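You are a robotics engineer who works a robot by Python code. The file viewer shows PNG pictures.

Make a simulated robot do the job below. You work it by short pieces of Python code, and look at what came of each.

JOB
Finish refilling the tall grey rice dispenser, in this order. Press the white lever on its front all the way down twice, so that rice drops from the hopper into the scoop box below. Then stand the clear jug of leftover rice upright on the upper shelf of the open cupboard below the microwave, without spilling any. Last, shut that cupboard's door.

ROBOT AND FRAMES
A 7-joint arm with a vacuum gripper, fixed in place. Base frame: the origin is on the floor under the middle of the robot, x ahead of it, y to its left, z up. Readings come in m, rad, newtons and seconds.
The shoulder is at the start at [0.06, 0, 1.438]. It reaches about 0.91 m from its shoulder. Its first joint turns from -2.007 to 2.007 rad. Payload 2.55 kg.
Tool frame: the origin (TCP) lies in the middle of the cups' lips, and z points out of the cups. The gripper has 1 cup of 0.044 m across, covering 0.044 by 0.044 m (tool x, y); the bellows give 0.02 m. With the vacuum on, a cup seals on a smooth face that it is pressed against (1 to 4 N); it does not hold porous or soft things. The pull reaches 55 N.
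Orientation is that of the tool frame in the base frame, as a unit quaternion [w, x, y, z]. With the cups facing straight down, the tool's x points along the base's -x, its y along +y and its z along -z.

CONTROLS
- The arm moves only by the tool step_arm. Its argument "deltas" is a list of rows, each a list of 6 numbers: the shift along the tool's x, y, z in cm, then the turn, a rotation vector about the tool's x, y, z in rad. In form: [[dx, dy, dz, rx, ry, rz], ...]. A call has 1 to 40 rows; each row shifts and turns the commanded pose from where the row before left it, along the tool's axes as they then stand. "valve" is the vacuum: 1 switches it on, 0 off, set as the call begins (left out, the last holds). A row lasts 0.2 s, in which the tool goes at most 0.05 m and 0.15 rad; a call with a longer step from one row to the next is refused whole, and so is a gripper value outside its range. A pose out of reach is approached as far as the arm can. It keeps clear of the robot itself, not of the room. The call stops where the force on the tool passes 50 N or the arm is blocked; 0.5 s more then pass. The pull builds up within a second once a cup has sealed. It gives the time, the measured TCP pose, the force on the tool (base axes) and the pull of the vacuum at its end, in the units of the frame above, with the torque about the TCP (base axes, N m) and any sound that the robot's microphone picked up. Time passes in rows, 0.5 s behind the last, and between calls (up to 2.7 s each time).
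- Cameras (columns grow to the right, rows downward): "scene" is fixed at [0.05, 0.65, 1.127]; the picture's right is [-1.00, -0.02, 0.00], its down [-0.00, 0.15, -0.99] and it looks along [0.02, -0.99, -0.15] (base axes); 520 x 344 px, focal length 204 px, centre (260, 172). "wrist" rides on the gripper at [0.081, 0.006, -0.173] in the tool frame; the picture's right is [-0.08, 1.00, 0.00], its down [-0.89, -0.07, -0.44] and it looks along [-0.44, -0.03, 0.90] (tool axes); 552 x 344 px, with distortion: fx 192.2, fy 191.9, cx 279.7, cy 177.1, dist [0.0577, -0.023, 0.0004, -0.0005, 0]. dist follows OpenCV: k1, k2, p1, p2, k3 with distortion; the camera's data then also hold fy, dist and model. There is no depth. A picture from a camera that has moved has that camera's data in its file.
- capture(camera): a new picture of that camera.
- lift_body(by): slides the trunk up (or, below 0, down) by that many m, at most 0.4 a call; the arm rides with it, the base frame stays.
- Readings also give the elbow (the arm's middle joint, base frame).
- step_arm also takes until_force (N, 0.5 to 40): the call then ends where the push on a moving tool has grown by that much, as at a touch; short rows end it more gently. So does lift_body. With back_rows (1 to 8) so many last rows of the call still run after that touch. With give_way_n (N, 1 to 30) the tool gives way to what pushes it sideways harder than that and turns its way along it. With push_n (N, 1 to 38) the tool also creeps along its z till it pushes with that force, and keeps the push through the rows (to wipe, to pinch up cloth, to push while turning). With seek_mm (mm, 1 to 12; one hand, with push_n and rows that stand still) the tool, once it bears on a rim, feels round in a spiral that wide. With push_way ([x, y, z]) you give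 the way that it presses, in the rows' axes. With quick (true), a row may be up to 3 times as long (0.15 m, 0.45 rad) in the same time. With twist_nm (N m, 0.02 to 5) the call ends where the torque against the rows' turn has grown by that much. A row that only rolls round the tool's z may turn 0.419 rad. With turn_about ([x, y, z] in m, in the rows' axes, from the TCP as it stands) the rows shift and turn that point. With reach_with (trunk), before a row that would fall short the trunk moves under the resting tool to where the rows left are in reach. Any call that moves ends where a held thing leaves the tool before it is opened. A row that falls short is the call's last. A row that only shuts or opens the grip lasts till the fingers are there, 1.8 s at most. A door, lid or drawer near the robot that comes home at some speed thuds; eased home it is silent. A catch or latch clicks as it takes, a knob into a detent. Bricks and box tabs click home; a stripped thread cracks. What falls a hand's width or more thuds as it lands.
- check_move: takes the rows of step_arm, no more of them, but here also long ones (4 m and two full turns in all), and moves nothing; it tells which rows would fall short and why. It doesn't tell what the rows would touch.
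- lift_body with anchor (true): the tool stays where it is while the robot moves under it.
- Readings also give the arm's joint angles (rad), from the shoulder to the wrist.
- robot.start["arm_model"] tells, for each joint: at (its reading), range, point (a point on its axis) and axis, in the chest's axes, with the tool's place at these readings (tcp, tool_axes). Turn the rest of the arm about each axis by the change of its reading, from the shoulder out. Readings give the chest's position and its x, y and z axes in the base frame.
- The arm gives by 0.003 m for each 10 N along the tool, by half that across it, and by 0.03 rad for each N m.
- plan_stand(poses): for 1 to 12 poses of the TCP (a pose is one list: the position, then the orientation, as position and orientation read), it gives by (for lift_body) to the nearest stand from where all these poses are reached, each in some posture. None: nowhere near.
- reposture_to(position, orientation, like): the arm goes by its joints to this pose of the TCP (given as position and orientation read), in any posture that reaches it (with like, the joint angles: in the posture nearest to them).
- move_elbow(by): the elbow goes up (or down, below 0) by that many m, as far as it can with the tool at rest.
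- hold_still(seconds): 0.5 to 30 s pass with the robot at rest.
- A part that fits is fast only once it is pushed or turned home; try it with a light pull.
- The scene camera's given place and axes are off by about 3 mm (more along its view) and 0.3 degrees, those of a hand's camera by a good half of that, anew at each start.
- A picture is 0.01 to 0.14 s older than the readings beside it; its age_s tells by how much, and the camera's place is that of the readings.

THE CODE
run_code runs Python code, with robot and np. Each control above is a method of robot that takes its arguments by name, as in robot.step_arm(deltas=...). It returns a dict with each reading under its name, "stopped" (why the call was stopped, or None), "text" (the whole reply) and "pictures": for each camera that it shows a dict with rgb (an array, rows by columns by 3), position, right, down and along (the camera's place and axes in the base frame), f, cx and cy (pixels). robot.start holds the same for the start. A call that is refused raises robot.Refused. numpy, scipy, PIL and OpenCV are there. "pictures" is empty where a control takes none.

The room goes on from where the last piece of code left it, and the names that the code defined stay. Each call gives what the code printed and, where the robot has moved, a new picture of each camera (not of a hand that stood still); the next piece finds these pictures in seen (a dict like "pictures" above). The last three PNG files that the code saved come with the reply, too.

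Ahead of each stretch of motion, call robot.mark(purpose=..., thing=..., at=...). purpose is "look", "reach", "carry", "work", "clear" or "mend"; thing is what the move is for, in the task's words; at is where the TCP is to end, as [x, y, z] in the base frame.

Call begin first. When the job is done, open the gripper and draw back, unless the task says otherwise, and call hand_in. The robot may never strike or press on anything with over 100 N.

Request:
begin()

```text
The code runs in /workdir/runs/start0.
clock: 0.0
position: [0.3955, -0.0536, 1.3248]
orientation: [0.001, 0.0, 1.0, 0.0]
contact_force: [0.3, -0.4, -0.3]
moment: [-0.01, 0.01, 0.01]
pull: 0.0
joint angles: [0.162, 0.152, -0.161, 2.189, 0.0, 0.96, -0.162]
elbow: [0.1154, -0.0099, 1.7485]
trunk travel left (down, up): [-0.99, 0.0]
chest position: [0.0009, 0.0023, 1.4376]
chest axes: [[1.0, 0.0, -0.0003], [0.0, 1.0, -0.0009], [0.0003, 0.0009, 1.0]]
at 0 s; pictures: scene, wrist
```

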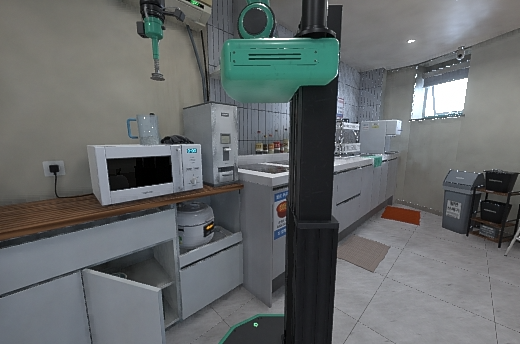

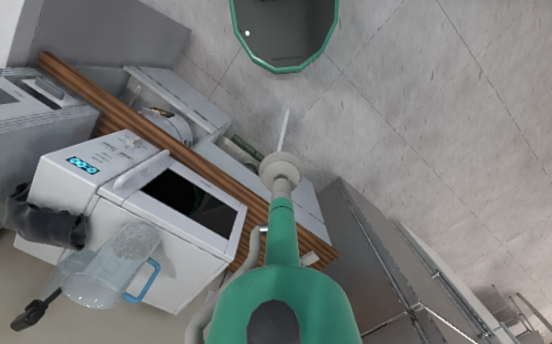

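```python
from PIL import Image
import cv2
s=robot.start
print({k:v for k,v in s.items() if k not in('pictures',)})
for c,p in s['pictures'].items():
    print(c,{k:v for k,v in p.items() if k!='rgb'})
    im=Image.fromarray(p['rgb']); im.resize((im.width*3,im.height*3),Image.LANCZOS).save(f'{c}0.png')
```

```text
{'stopped': None, 'text': 'clock: 0.0\nposition: [0.3955, -0.0536, 1.3248]\norientation: [0.001, 0.0, 1.0, 0.0]\ncontact_force: [0.3, -0.4, -0.3]\nmoment: [-0.01, 0.01, 0.01]\npull: 0.0\njoint angles: [0.162, 0.152, -0.161, 2.189, 0.0, 0.96, -0.162]\nelbow: [0.1154, -0.0099, 1.7485]\ntrunk travel left (down, up): [-0.99, 0.0]\nchest position: [0.0009, 0.0023, 1.4376]\nchest axes: [[1.0, 0.0, -0.0003], [0.0, 1.0, -0.0009], [0.0003, 0.0009, 1.0]]', 'clock': 0.0, 'position': [0.3955, -0.0536, 1.3248], 'orientation': [0.001, 0.0, 1.0, 0.0], 'contact_force': [0.3, -0.4, -0.3], 'moment': [-0.01, 0.01, 0.01], 'pull': 0.0, 'joint angles': [0.162, 0.152, -0.161, 2.189, 0.0, 0.96, -0.162], 'elbow': [0.1154, -0.0099, 1.7485], 'trunk travel left (down, up)': [-0.99, 0.0], 'chest position': [0.0009, 0.0023, 1.4376], 'chest axes': [[1.0, 0.0, -0.0003], [0.0, 1.0, -0.0009], [0.0003, 0.0009, 1.0]], 'arm_model': {'at': [0.16232, 0.15115, -0.1597, 2.18864, 0.0, 0.95993, -0.16232], 'range': [[-1.95477, 1.95477], [-0.31416, 2.70526], [-0.45379, 1.65806], [0.03491, 2.56563], [-2.86234, 2.86234], [-2.00713, 0.95993], [-3.00197, 3.00197]], 'point': [[0.0596, -0.0012, -0.0998], [0.0595, -0.0013, 0.0002], [0.0828, -0.0053, 0.1553], [0.1167, -0.011, 0.3125], [0.2188, -0.0277, 0.2839], [0.3929, -0.0561, 0.1609], [0.393, -0.056, 0.0909]], 'axis': [[0.0003, 0.0009, -1.0], [0.1616, 0.9868, 0.0009], [0.1616, 0.9868, 0.0009], [0.1616, 0.9868, 0.0009], [0.8094, -0.132, -0.5722], [0.1616, 0.9868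, 0.0009], [0.0018, 0.0007, -1.0]], 'slides': [False, False, False, False, False, False, False], 'tcp': [0.3934, -0.0559, -0.1121], 'tool_axes': [[-1.0, 0.0, -0.0018], [0.0, 1.0, 0.0007], [0.0018, 0.0007, -1.0]]}}
scene {'position': array([0.05 , 0.65 , 1.127]), 'right': array([-0.9999, -0.016 ,  0.    ]), 'down': array([-0.0025,  0.154 , -0.9881]), 'along': array([ 0.0158, -0.9879, -0.154 ]), 'f': 204.2, 'cx': 260.0, 'cy': 172.0, 'age_s': 0.019}
wrist {'position': array([ 0.3134, -0.0475,  1.4976]), 'right': array([ 7.910e-02,  9.969e-01, -1.000e-04]), 'down': array([ 0.8922, -0.0707,  0.4462]), 'along': array([ 0.4447, -0.0353, -0.895 ]), 'f': 192.2, 'cx': 279.7, 'cy': 177.1, 'fy': 191.9, 'dist': array([ 0.0577, -0.023 ,  0.0004, -0.0005,  0.    ]), 'model': 'radial', 'age_s': 0.048}
at 0 s; pictures: scene0.png, wrist0.png
```

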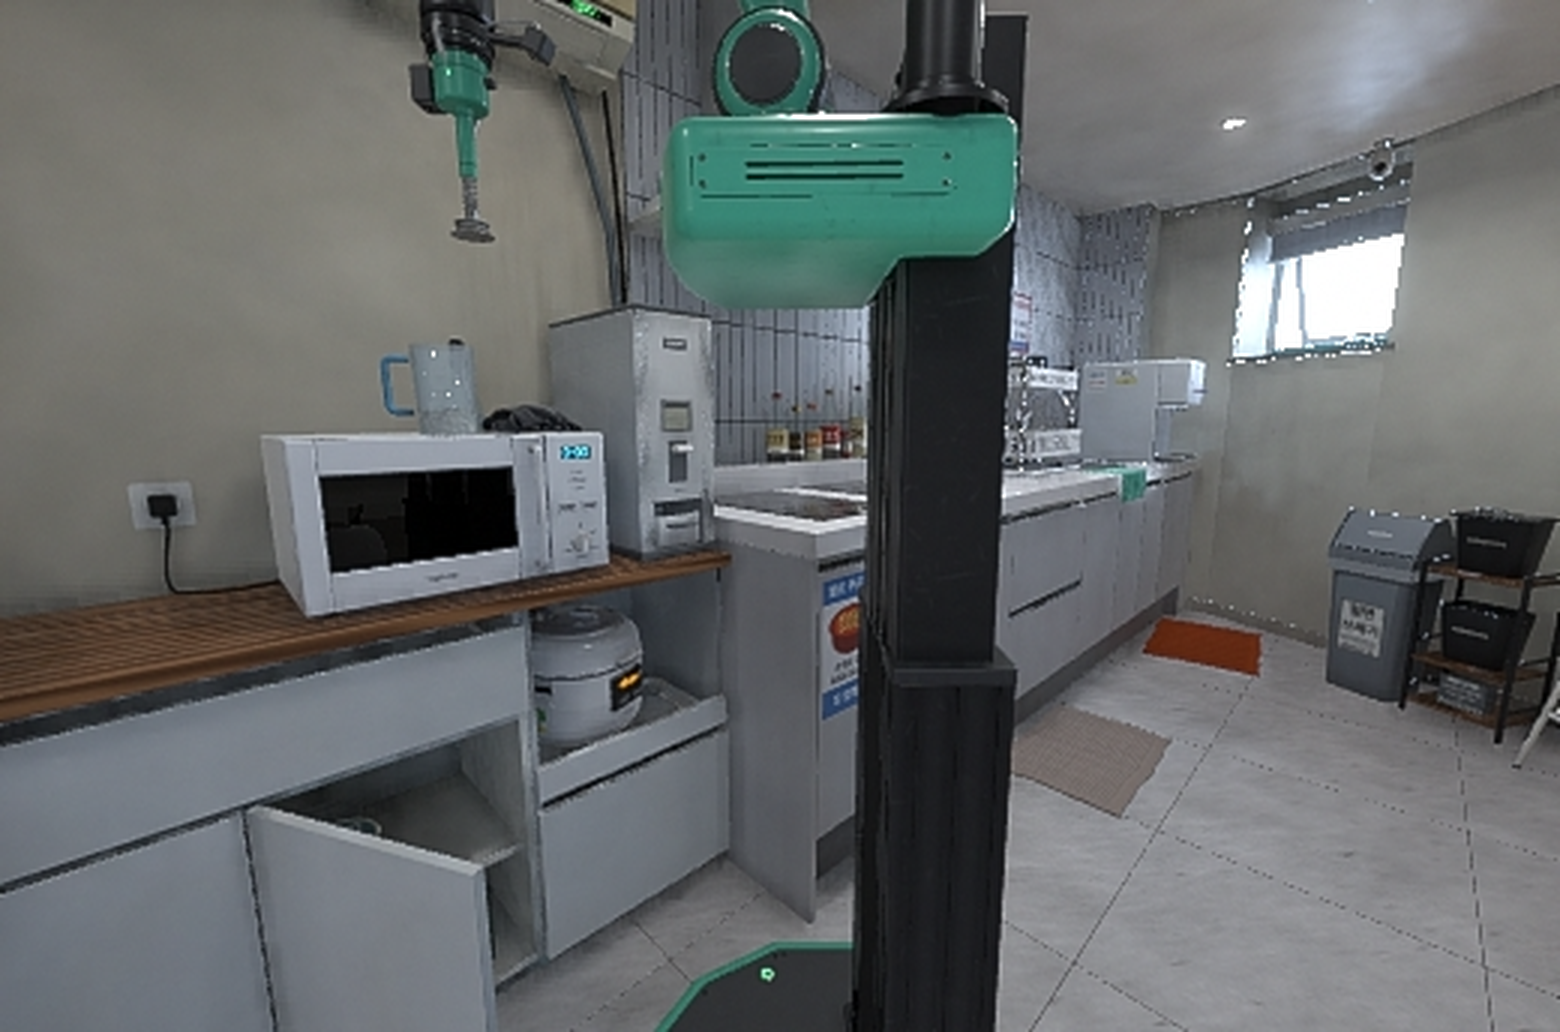

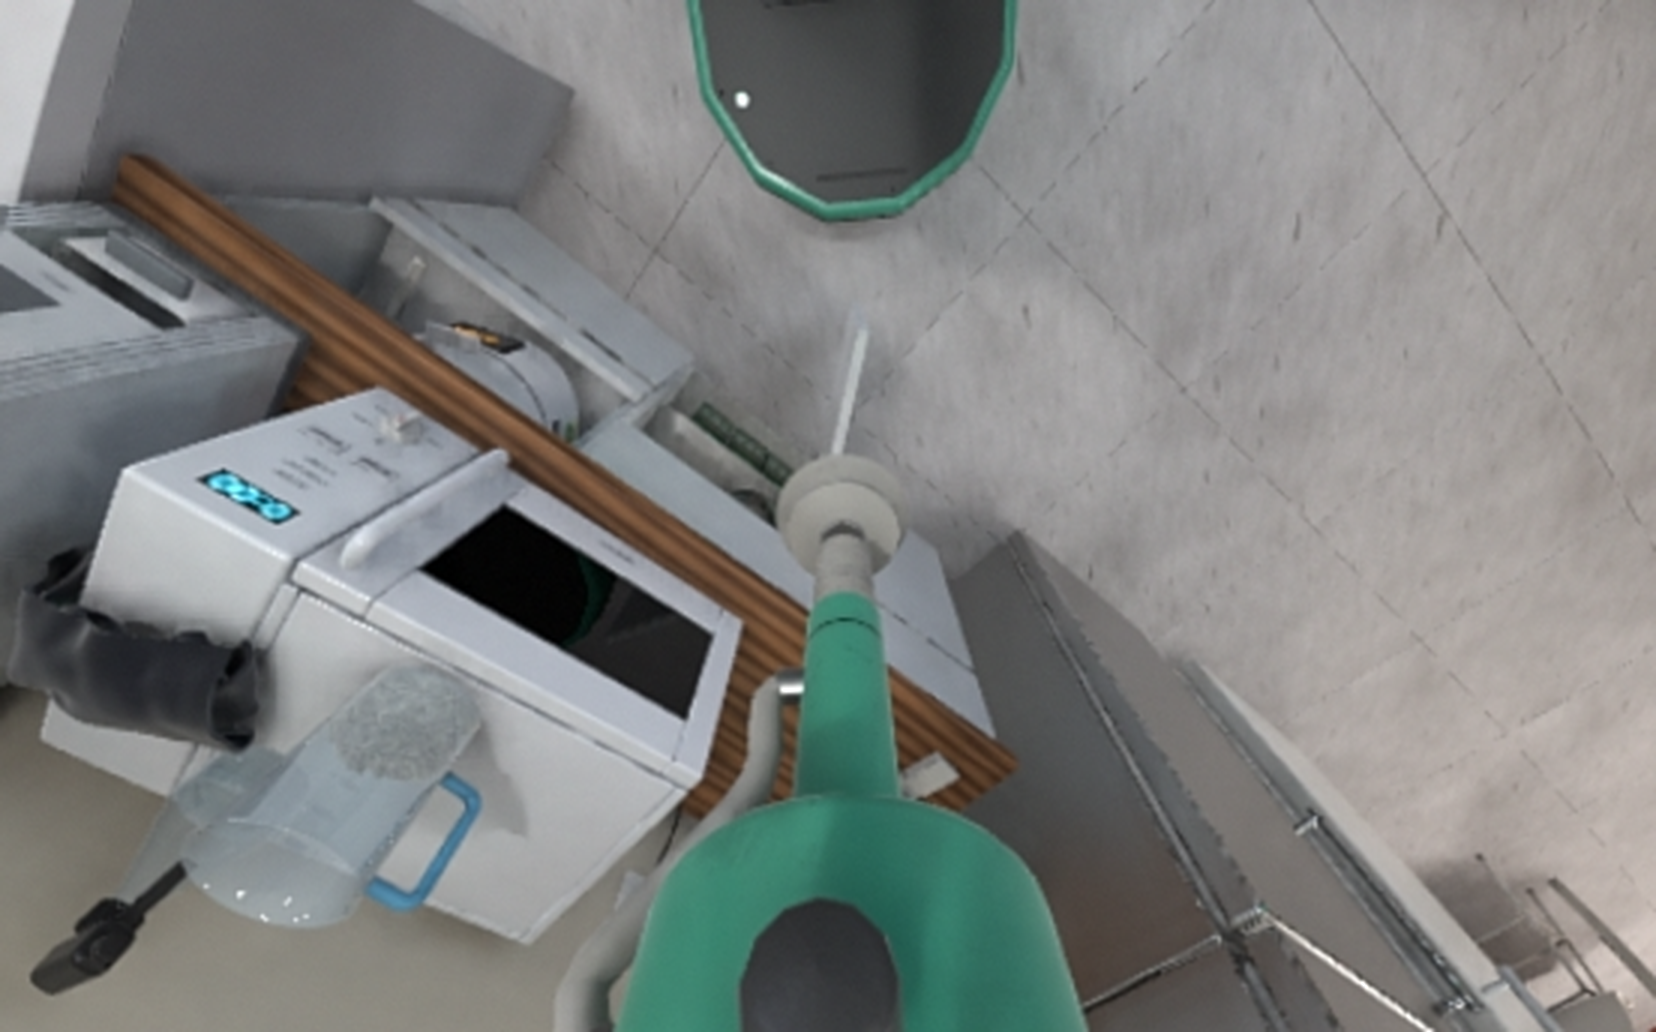

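```python
from scipy.spatial.transform import Rotation as Rot
np.set_printoptions(precision=4,suppress=True)
def ray(p,u,v):
    if 'dist' in p and p.get('dist') is not None:
        K=np.array([[p['f'],0,p['cx']],[0,p.get('fy',p['f']),p['cy']],[0,0,1]])
        x,y=cv2.undistortPointsIter(np.array([[[u,v]]],float),K,np.array(p['dist'],float),None,None,(3,100,1e-10))[0,0]
    else:
        x,y=(u-p['cx'])/p['f'],(v-p['cy'])/p['f']
    d=x*np.array(p['right'])+y*np.array(p['down'])+np.array(p['along'])
    return np.array(p['position']),d/np.linalg.norm(d)
def proj(p,X):
    X=np.atleast_2d(X)-np.array(p['position'])
    c=np.stack([X@p['right'],X@p['down'],X@p['along']],1)
    x,y=c[:,0]/c[:,2],c[:,1]/c[:,2]
    if p.get('dist') is not None:
        k1,k2,p1,p2,k3=p['dist'];r=x*x+y*y;k=1+k1*r+k2*r*r+k3*r**3
        x,y=x*k+2*p1*x*y+p2*(r+2*x*x),y*k+p1*(r+2*y*y)+2*p2*x*y
    return np.stack([p['f']*x+p['cx'],p.get('fy',p['f'])*y+p['cy']],1)
def tri(*obs):
    A=np.zeros((3,3));b=np.zeros(3)
    for p,u,v in obs:
        o,d=ray(p,u,v);M=np.eye(3)-np.outer(d,d);A+=M;b+=M@o
    X=np.linalg.solve(A,b)
    return X,[np.round(proj(p,X)[0]-[u,v],1) for p,u,v in obs]
def onplane(p,u,v,n,c):
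    o,d=ray(p,u,v);n=np.array(n,float);return o+d*(c-o@n)/(d@n)
def crop(p,x0,y0,x1,y1,k,name,pts=None,gamma=1.0,step=10):
    a=p['rgb'][y0:y1,x0:x1]
    if gamma!=1: a=(255*(a/255.)**gamma).astype(np.uint8)
    a=cv2.resize(a,None,fx=k,fy=k,interpolation=cv2.INTER_CUBIC).copy()
    for x in range((x0+step-1)//step*step,x1,step):
        X=int((x-x0+.5)*k);cv2.line(a,(X,0),(X,8),(255,255,0),1);cv2.putText(a,str(x),(X-12,20),0,.4,(255,255,0),1)
    for y in range((y0+step-1)//step*step,y1,step):
        Y=int((y-y0+.5)*k);cv2.line(a,(0,Y),(8,Y),(255,255,0),1);cv2.putText(a,str(y),(10,Y+4),0,.4,(255,255,0),1)
    if pts is not None:
        for u,v in proj(p,pts):
            if abs(u)<3000 and abs(v)<3000: cv2.circle(a,(int((u-x0+.5)*k),int((v-y0+.5)*k)),2,(255,0,0),-1)
    Image.fromarray(a).save(name)
S0=s['pictures']['scene'];W0=s['pictures']['wrist']
def T3(a,b): return tri((S0,(a[0]+.5)/3-.5,(a[1]+.5)/3-.5),(W0,(b[0]+.5)/3-.5,(b[1]+.5)/3-.5))
for n,a,b in [('mw top front left',(283,439),(697,775)),('mw top front right',(603,432),(127,468)),('mw bot front right',(609,563),(380,388)),('mw bot front left',(306,616),(742,620)),('counter corner',(730,556),(124,157)),('door top outer',(478,872),(862,325)),('mw top back left',(262,437),(528,942)),('display',(574,451),(248,497)),('disp bot left',(640,560),(308,335)),('led',(767,973),(742,99)),('handle top',(386,360),(408,905)),('handle bot',(391,410),(476,803))]:
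    print(n,*T3(a,b))
crop(S0,170,90,260,200,10,'a.png');crop(S0,110,100,200,160,12,'b.png');crop(S0,60,220,200,344,8,'c.png',gamma=.7)
```

```text
mw top front left [ 0.7678 -0.219   1.0995] [array([1.6, 0.7]), array([1.1, 1.7])]
mw top front right [ 0.4178 -0.552   1.1067] [array([-0.2,  0. ]), array([-0.4, -0.4])]
mw bot front right [ 0.4211 -0.5647  0.8417] [array([-0.1,  0. ]), array([-0.2, -0.2])]
mw bot front left [ 0.7673 -0.2171  0.8401] [array([0.9, 0.2]), array([0.5, 0.6])]
counter corner [ 0.1894 -0.7335  0.8201] [array([ 0.1, -0. ]), array([0.2, 0.2])]
door top outer [ 0.429  -0.0217  0.58  ] [array([ 1.2, -0.2]), array([0.4, 0.8])]
mw top back left [ 1.0113 -0.4609  1.0977] [array([0.5, 0.3]), array([0.4, 0.7])]
display [ 0.4607 -0.5176  1.0716] [array([ 0.5, -0. ]), array([1. , 0.9])]
disp bot left [ 0.3662 -0.6166  0.8372] [array([ 0.6, -0.1]), array([1., 1.])]
led [ 0.0865 -0.1978  0.2627] [array([-0.2,  0.1]), array([-0.1, -0.2])]
handle top [ 0.7292 -0.3978  1.2283] [array([0.4, 0.2]), array([0.4, 0.7])]
handle bot [ 0.7261 -0.3941  1.1455] [array([0.5, 0.2]), array([0.5, 0.7])]
at 0 s; pictures: a.png, b.png, c.png
```

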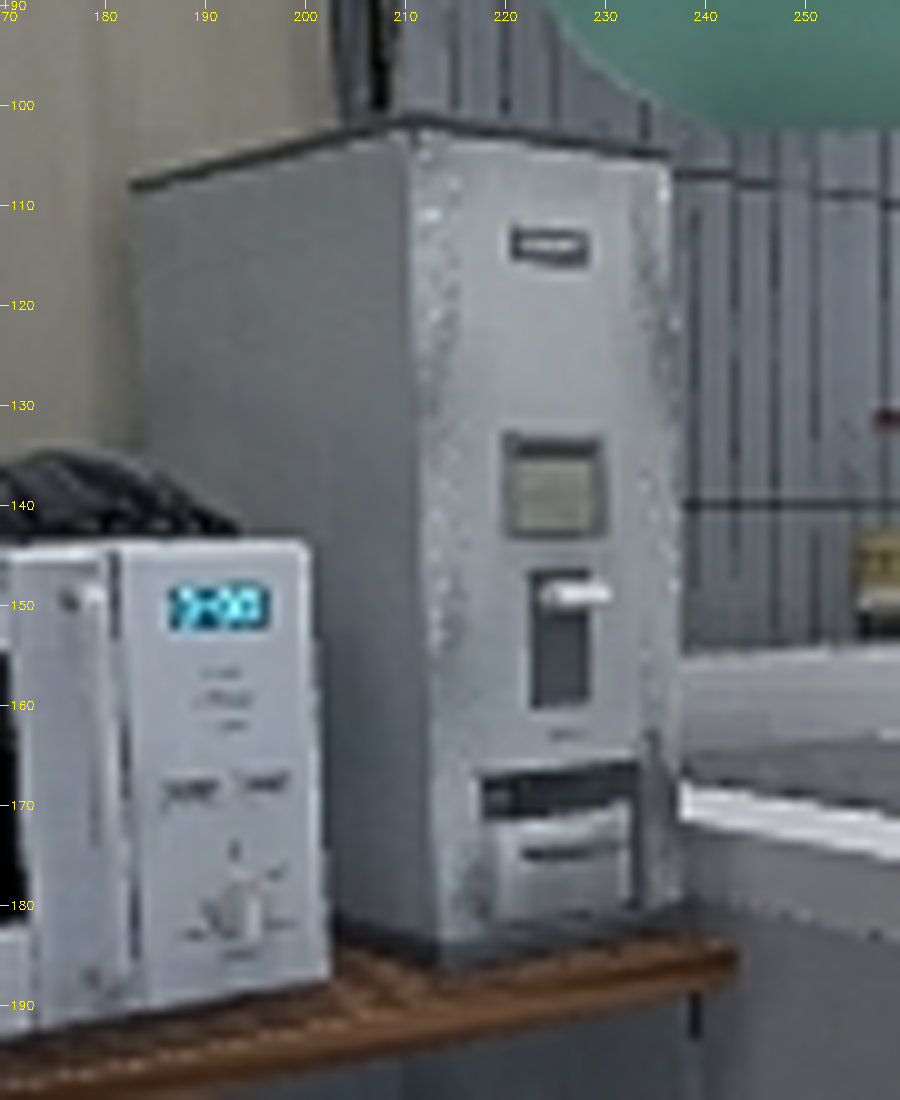

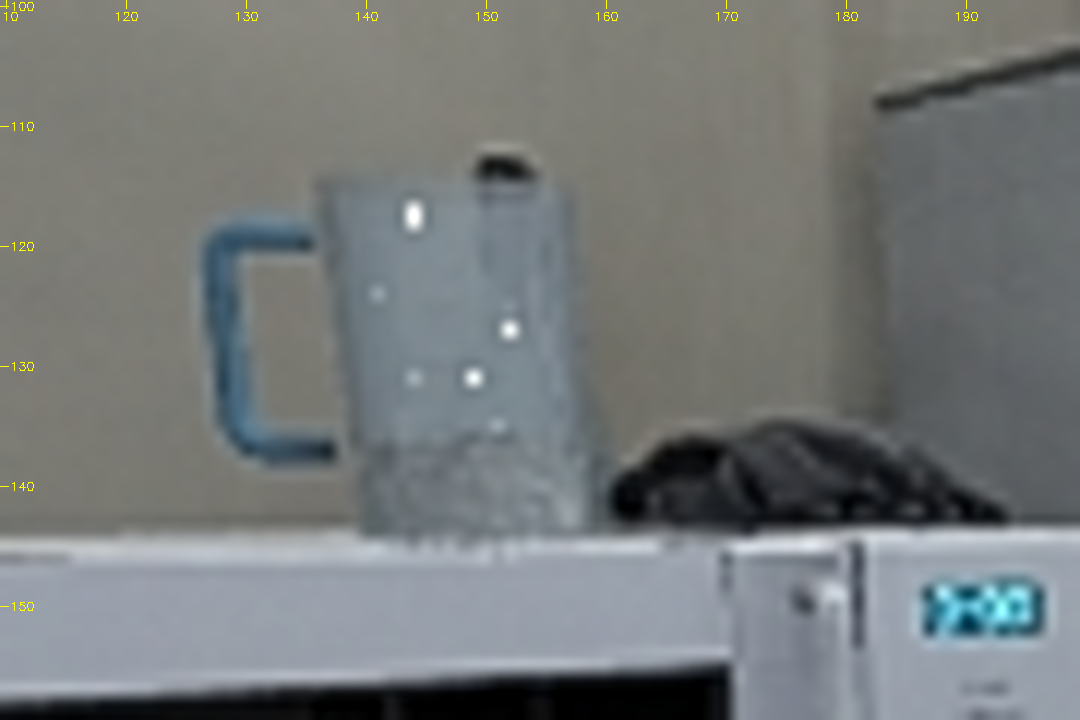

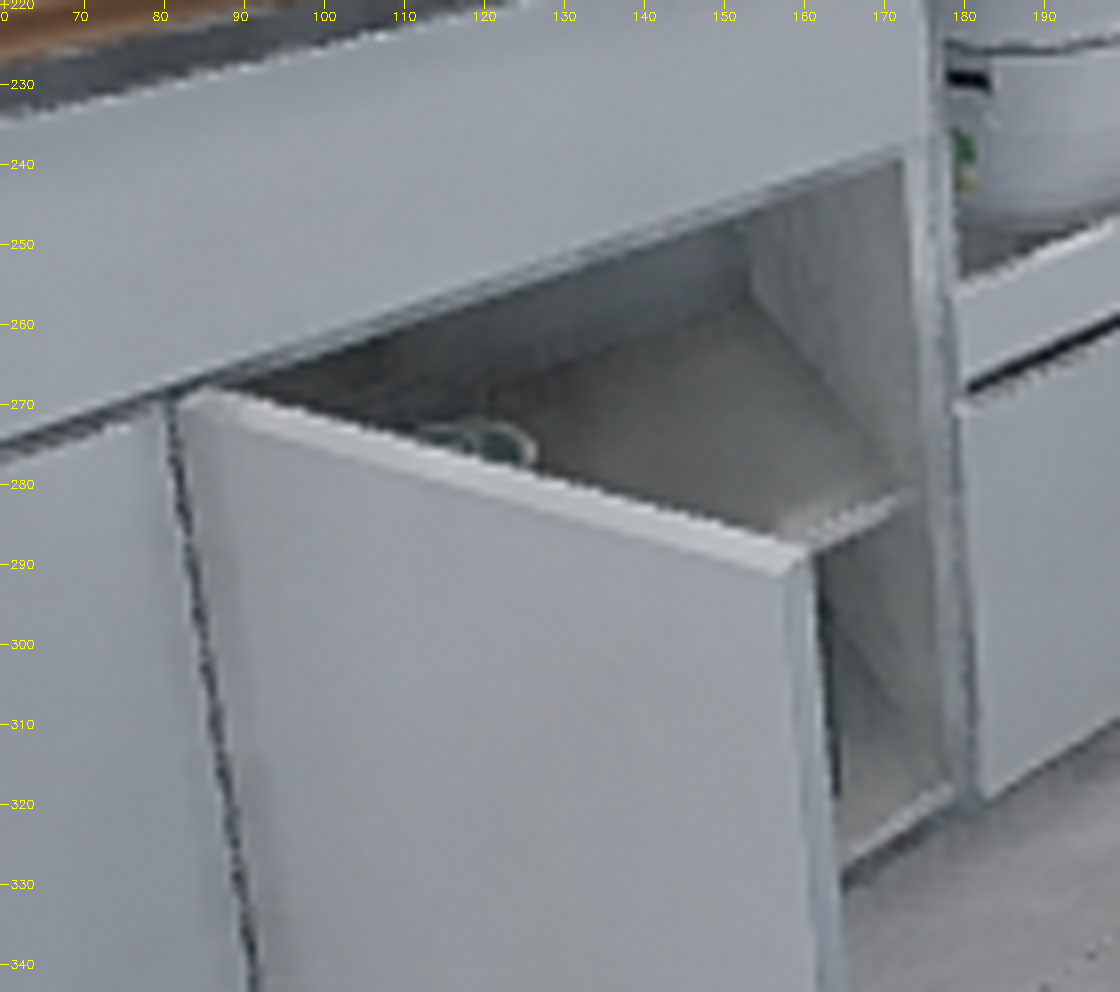

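```python
def avgcap(c,n=6):
    ps=[robot.capture(camera=c)['pictures'][c] for _ in range(n)]
    p=dict(ps[-1]);p['rgb']=np.mean([q['rgb'] for q in ps],0).round().astype(np.uint8);return p
S0=avgcap('scene');W0=avgcap('wrist')
crop(W0,0,40,140,150,9,'a.png');crop(W0,0,200,180,340,8,'b.png');crop(W0,180,80,340,240,8,'c.png')
```

```text
at 0 s; pictures: a.png, b.png, c.png
```

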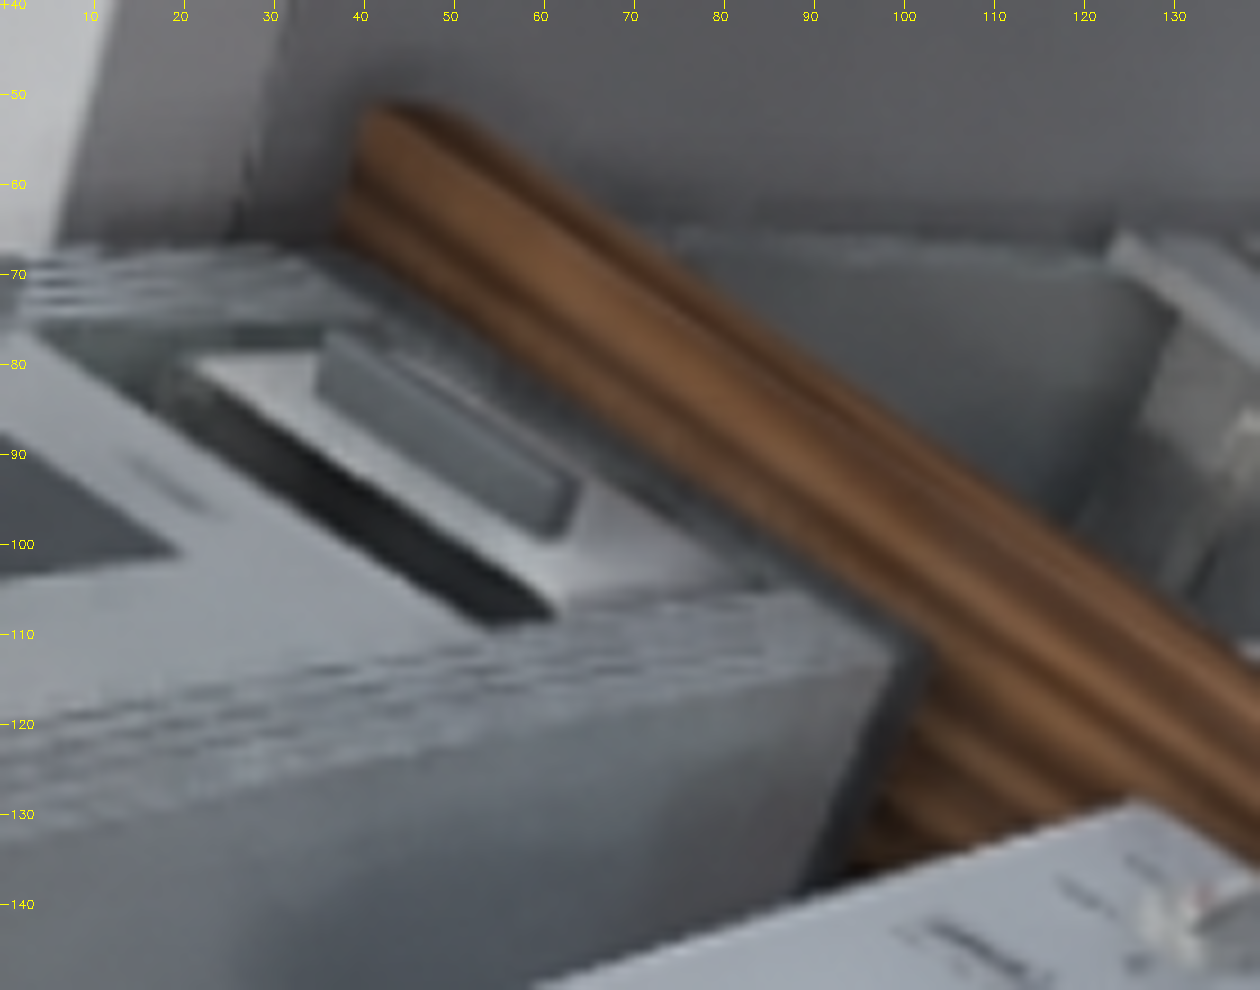

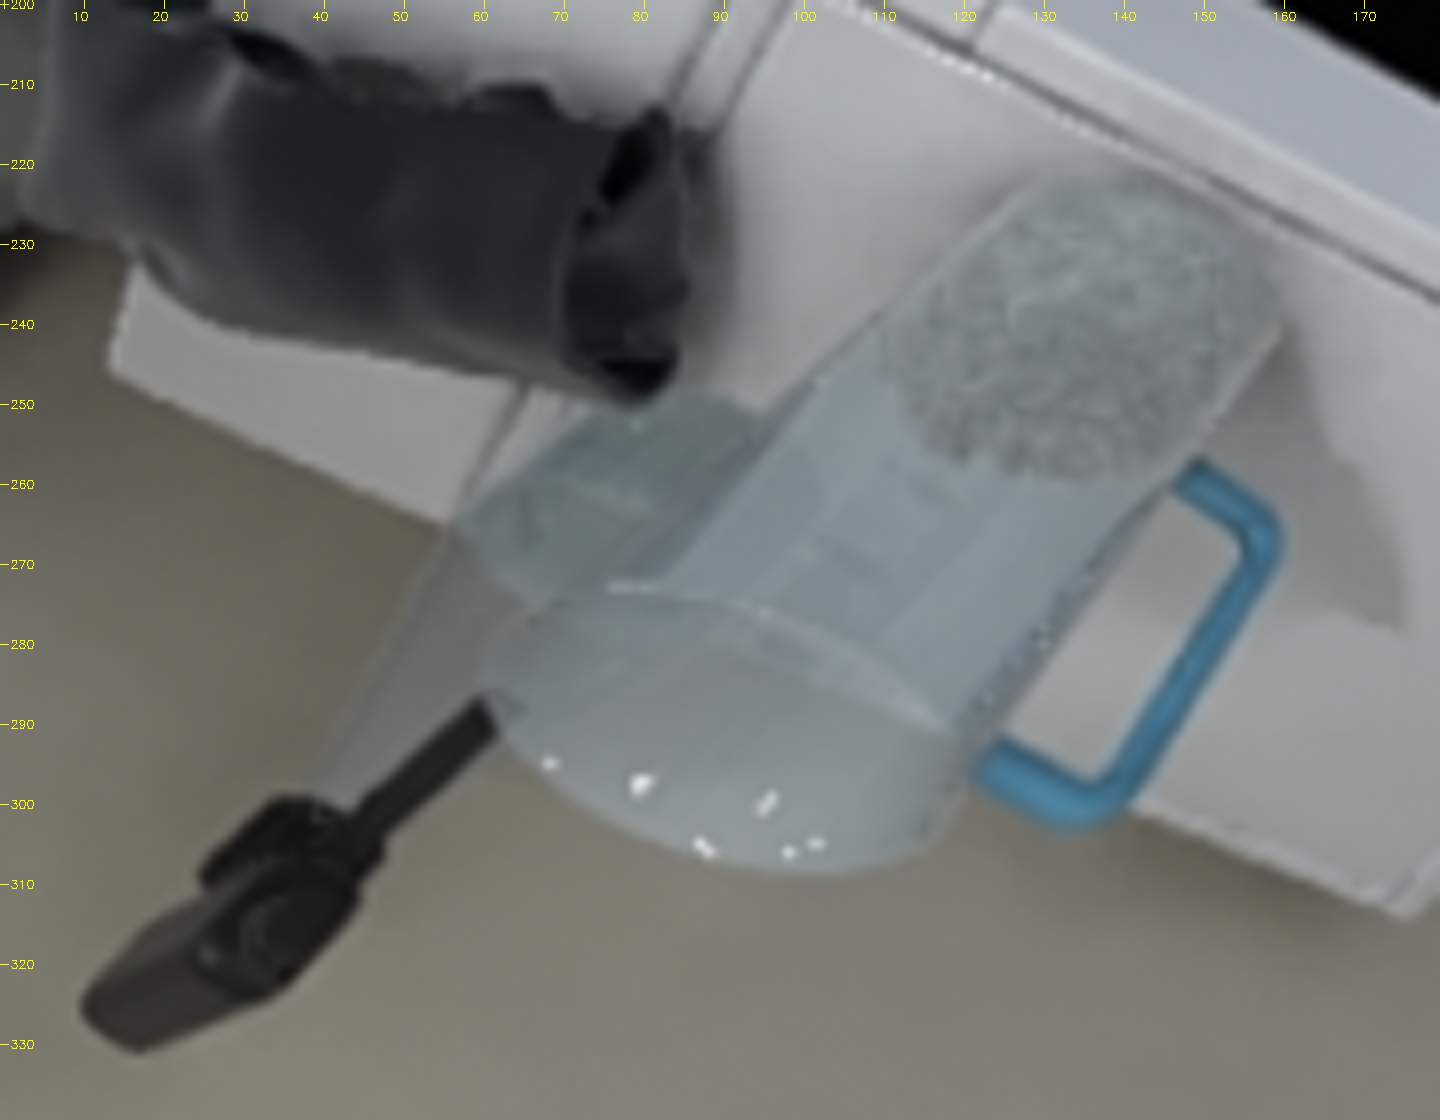

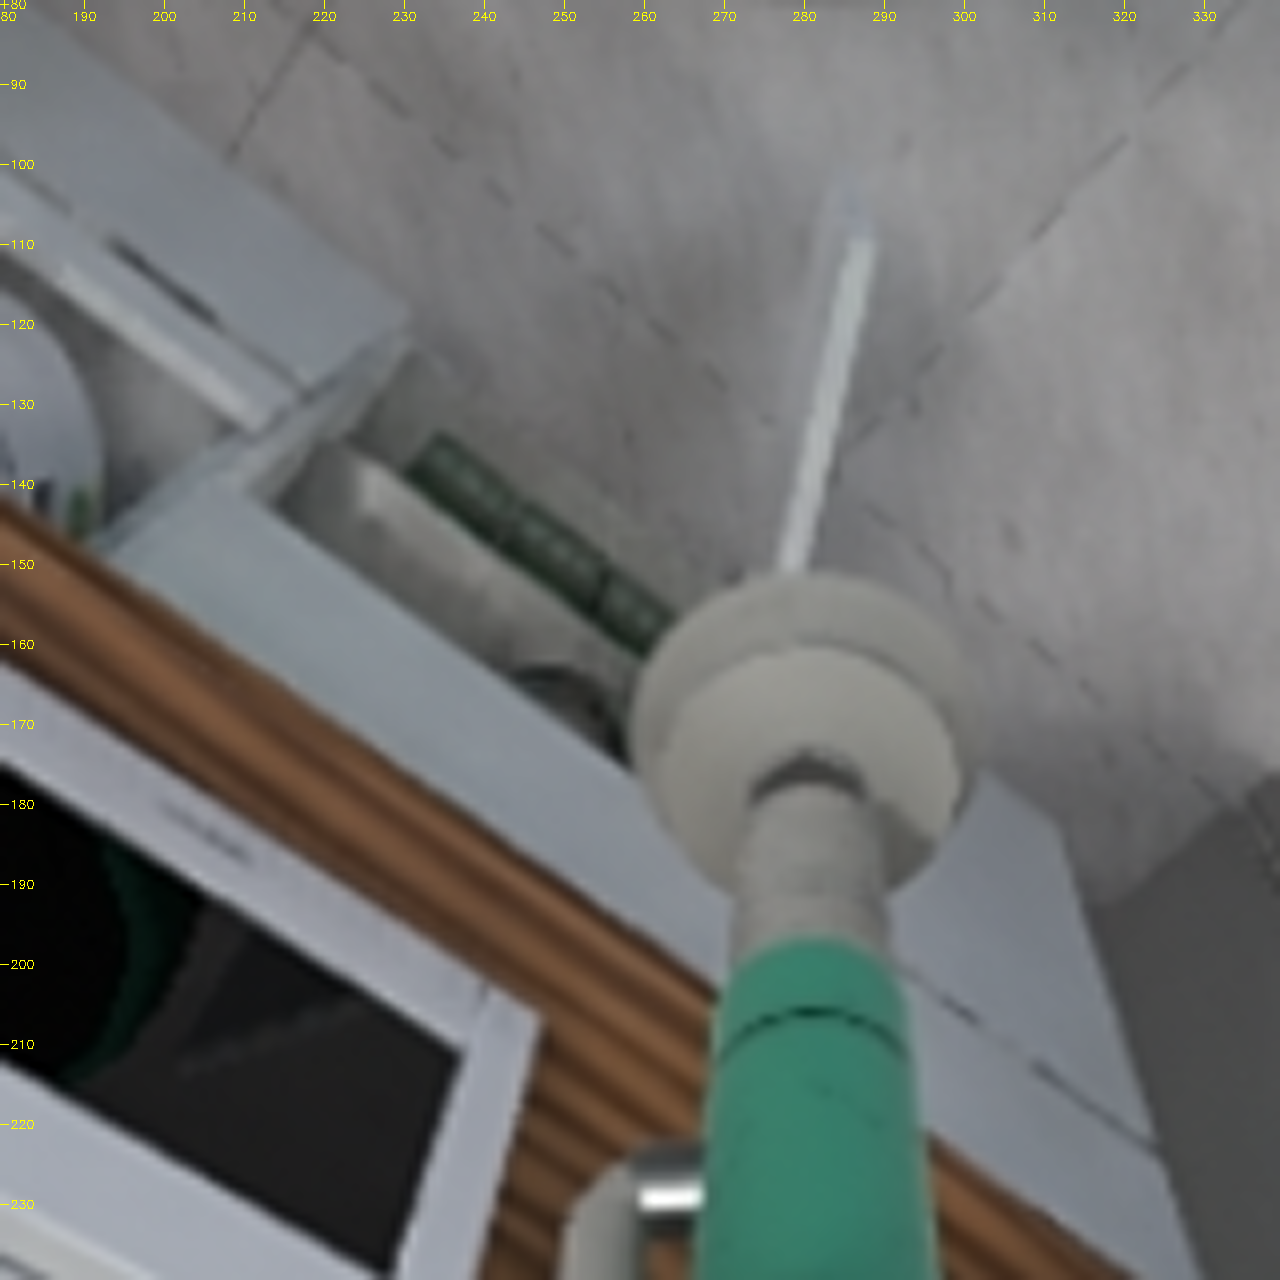

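```python
A=np.array([1,1,0])/2**.5;D=np.array([1,-1,0])/2**.5;Z=np.array([0,0,1.])
def F(X): X=np.array(X);return np.array([X@A,X@D,X[2]])
def B(a,d,z): return a*A+d*D+z*Z
def t2(n,a,b):
    X,e=tri((S0,*a),(W0,*b));print(n,F(X),e);return X
t2('slot bot left',(223,160.2),(19.8,101))
t2('opening top left',(217.6,167),(53.5,109.5))
t2('opening top right',(233.5,165.7),(2,75.5))
t2('disp bot left',(213,184),(99,111.5))
t2('cup opening top right',(172.3,239),(212.5,143))
t2('shelf front right',(173.3,280.7),(222,134.5))
t2('door outer top',(159,289.3),(287.2,108.5))
t2('handle top',(135.5,119.5),(123,294.5))
t2('handle bot',(137.4,137),(147.5,258.5))
t2('spray top',(151.5,113),(20,322))
for n,uv in dict(slot_tl=(222.5,146.5),slot_tr=(228.3,146.3),slot_bl=(223,160.2),slot_br=(228.5,159.8),top_l=(210.5,102),top_r=(236.5,105.5),bot_r=(238,179.5)).items():
    print(n,F(onplane(S0,*uv,D,.695)))
for d in (.695,.68,.67,.66,.65): print(d,F(onplane(S0,223.7,148.8,D,d)),F(onplane(S0,230.5,148.8,D,d)))
print('hinge',F(onplane(S0,84,268.7,Z,.58)),F(onplane(S0,81,270,Z,.58)))
print('door',F(onplane(W0,278.3,150,Z,.58)),F(onplane(W0,287.2,108.5,Z,.58)))
for z in(.28,.30,.32,.34): print(z,F(onplane(S0,173.3,280.7,Z,z)),F(onplane(S0,153.7,256,Z,z)),F(onplane(W0,222,134.5,Z,z)),F(onplane(W0,259,162,Z,z)))
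```

```text
slot bot left [-0.2494  0.6893  0.9988] [array([-0.1,  0. ]), array([-0.2, -0.2])]
opening top left [-0.2091  0.6903  0.9582] [array([ 0.1, -0. ]), array([0.2, 0.1])]
opening top right [-0.3377  0.6918  0.956 ] [array([ 0.3, -0.1]), array([0.9, 0.8])]
disp bot left [-0.1756  0.6915  0.8531] [array([ 0.6, -0.1]), array([1., 1.])]
cup opening top right [0.1131 0.6673 0.5912] [array([-0.8,  0.1]), array([-0.5, -0.7])]
shelf front right [0.1077 0.7107 0.3124] [array([-0.5,  0.1]), array([-0.2, -0.4])]
door outer top [0.2887 0.3191 0.5842] [array([ 0.9, -0.1]), array([0.3, 0.6])]
handle top [0.2043 0.7871 1.2304] [array([0.5, 0.2]), array([0.5, 0.9])]
handle bot [0.2017 0.7855 1.1419] [array([0.8, 0.3]), array([0.9, 1.2])]
spray top [0.0821 0.9151 1.2837] [array([1.3, 0.4]), array([2.3, 2.8])]
slot_tl [-0.2529  0.695   1.0868]
slot_tr [-0.2982  0.695   1.0871]
slot_bl [-0.2538  0.695   0.9982]
slot_br [-0.2972  0.695   0.998 ]
top_l [-0.1768  0.695   1.3526]
top_r [-0.3719  0.695   1.3544]
bot_r [-0.374   0.695   0.8542]
0.695 [-0.2616  0.695   1.0718] [-0.3155  0.695   1.0702]
0.68 [-0.2515  0.68    1.0725] [-0.3046  0.68    1.071 ]
0.67 [-0.2447  0.67    1.073 ] [-0.2974  0.67    1.0715]
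0.66 [-0.238   0.66    1.0735] [-0.2901  0.66    1.072 ]
0.65 [-0.2312  0.65    1.074 ] [-0.2829  0.65    1.0725]
hinge [0.4796 0.6813 0.58  ] [0.4895 0.6785 0.58  ]
door [0.3815 0.4928 0.58  ] [0.2862 0.3183 0.58  ]
0.28 [0.0897 0.7543 0.28  ] [0.0879 1.1268 0.28  ] [0.1082 0.7243 0.28  ] [0.4001 0.7209 0.28  ]
0.3 [0.0993 0.7265 0.3   ] [0.0975 1.0902 0.3   ] [0.1095 0.7166 0.3   ] [0.3966 0.7132 0.3   ]
0.32 [0.1088 0.6987 0.32  ] [0.1071 1.0536 0.32  ] [0.1108 0.7089 0.32  ] [0.3931 0.7056 0.32  ]
0.34 [0.1184 0.6709 0.34  ] [0.1167 1.017  0.34  ] [0.1121 0.7012 0.34  ] [0.3896 0.6979 0.34  ]
at 0 s; pictures: none, as the robot has not moved
```

```python
from scipy.spatial.transform import Slerp
from scipy.interpolate import CubicSpline
last=s
def pose(r):
    w,x,y,z=r['orientation'];return np.array(r['position'],float),Rot.from_quat([x,y,z,w])
def quat(R): x,y,z,w=R.as_quat();return [w,x,y,z]
def ori(head,tilt,roll=0):
    h=np.radians(head);t=np.radians(tilt);H=np.array([np.cos(h),np.sin(h),0])
    z=np.sin(t)*H-np.cos(t)*Z;x=-(np.cos(t)*H+np.sin(t)*Z)
    return Rot.from_matrix(np.stack([x,np.cross(z,x),z],1))*Rot.from_rotvec([0,0,np.radians(roll)])
def torows(P,Rs):
    return [list(map(float,np.r_[100*Rs[i].inv().apply(P[i+1]-P[i]),(Rs[i].inv()*Rs[i+1]).as_rotvec()])) for i in range(len(P)-1)]
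def prof(n,ramp=3):
    w=np.array([min(1,(i+.7)/(ramp+.7),(n-i-.3)/(ramp+.7)) for i in range(n)]);return np.r_[0,np.cumsum(w)/w.sum()]
def path(pts,R1,v=.04,w=.12,start=None,ramp=3):
    # Bezier through control points pts (last is the goal), eased at both ends
    p0,R0=start or pose(last)
    C=np.array([p0]+list(pts));u=np.linspace(0,1,400)
    Q=np.repeat(C[None],400,0)
    while Q.shape[1]>1: Q=Q[:,:-1]*(1-u)[:,None,None]+Q[:,1:]*u[:,None,None]
    Q=Q[:,0];L=np.r_[0,np.cumsum(np.linalg.norm(np.diff(Q,axis=0),axis=1))]
    R1=R0 if R1 is None else R1
    ang=(R0.inv()*R1).magnitude()
    for n in range(1,200):
        f=prof(n,ramp)
        if np.diff(f).max()*L[-1]<=v and np.diff(f).max()*ang<=w: break
    P=np.stack([np.interp(f*L[-1],L,Q[:,k]) for k in range(3)],1)
    return torows(P,Slerp([0,1],Rot.concatenate([R0,R1]))(np.clip(f,0,1)))
def rep(r):
    p,R=pose(r);print(r['text']);print('F pos',F(p),'tool z',F(R.apply([0,0,1])),'force',F(r['contact_force']),'stopped',r['stopped'])
def go(rows,**k):
    global last
    last=robot.step_arm(deltas=rows,**k);rep(last);return last
RL=ori(-45,35)
pre=B(-.273,.615,1.135)
rows=path([pre],RL)
r2=path([B(-.273,.662,1.09)],RL,start=(pre,RL));r3=path([B(-.273,.662,.98)],RL,start=(B(-.273,.662,1.09),RL))
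print(len(rows),robot.check_move(deltas=rows+r2+r3)['text'])
```

```text
19 every row is in reach
at 0 s; pictures: scene, wrist
```

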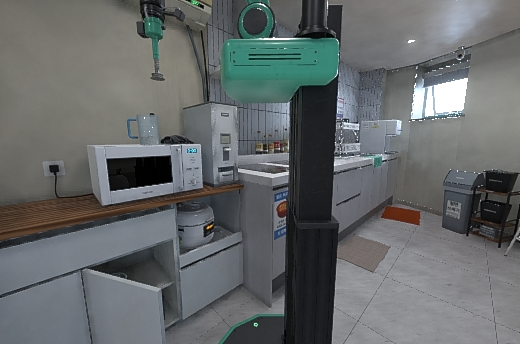

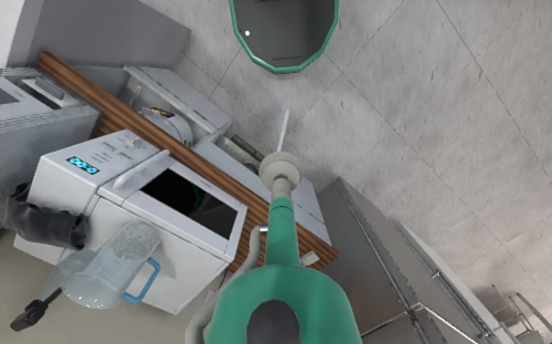

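```python
pre=B(-.24,.625,1.15)
robot.mark(purpose='reach',thing='white lever of the rice dispenser',at=list(map(float,pre)))
go(path([pre],RL))
W1=avgcap('wrist');S1=avgcap('scene')
crop(W1,0,0,552,344,3,'a.png',step=20);crop(W1,190,70,330,210,8,'b.png');crop(S1,190,100,260,190,12,'c.png',pts=[pose(last)[0]])
```

```text
clock: 5.0
position: [0.2709, -0.6122, 1.1511]
orientation: [0.278, 0.366, 0.88, -0.116]
contact_force: [-0.4, -0.8, 0.0]
moment: [-0.01, 0.0, -0.04]
pull: 0.0
joint angles: [1.372, 0.881, 0.141, 1.393, 1.044, 0.377, -1.508]
elbow: [0.1129, -0.2663, 1.5899]
joints allow a turn about the tool's z of: [4.538, -1.571]
trunk travel left (down, up): [-0.99, 0.0]
chest position: [-0.0005, -0.0018, 1.4377]
chest axes: [[1.0, 0.0, 0.0002], [0.0, 1.0, 0.0011], [-0.0002, -0.0011, 1.0]]
F pos [-0.2413  0.6244  1.1511] tool z [-0.0023  0.5747 -0.8184] force [-0.8485  0.2828  0.    ] stopped None
at 5 s; pictures: scene, wrist, a.png, b.png, c.png
```

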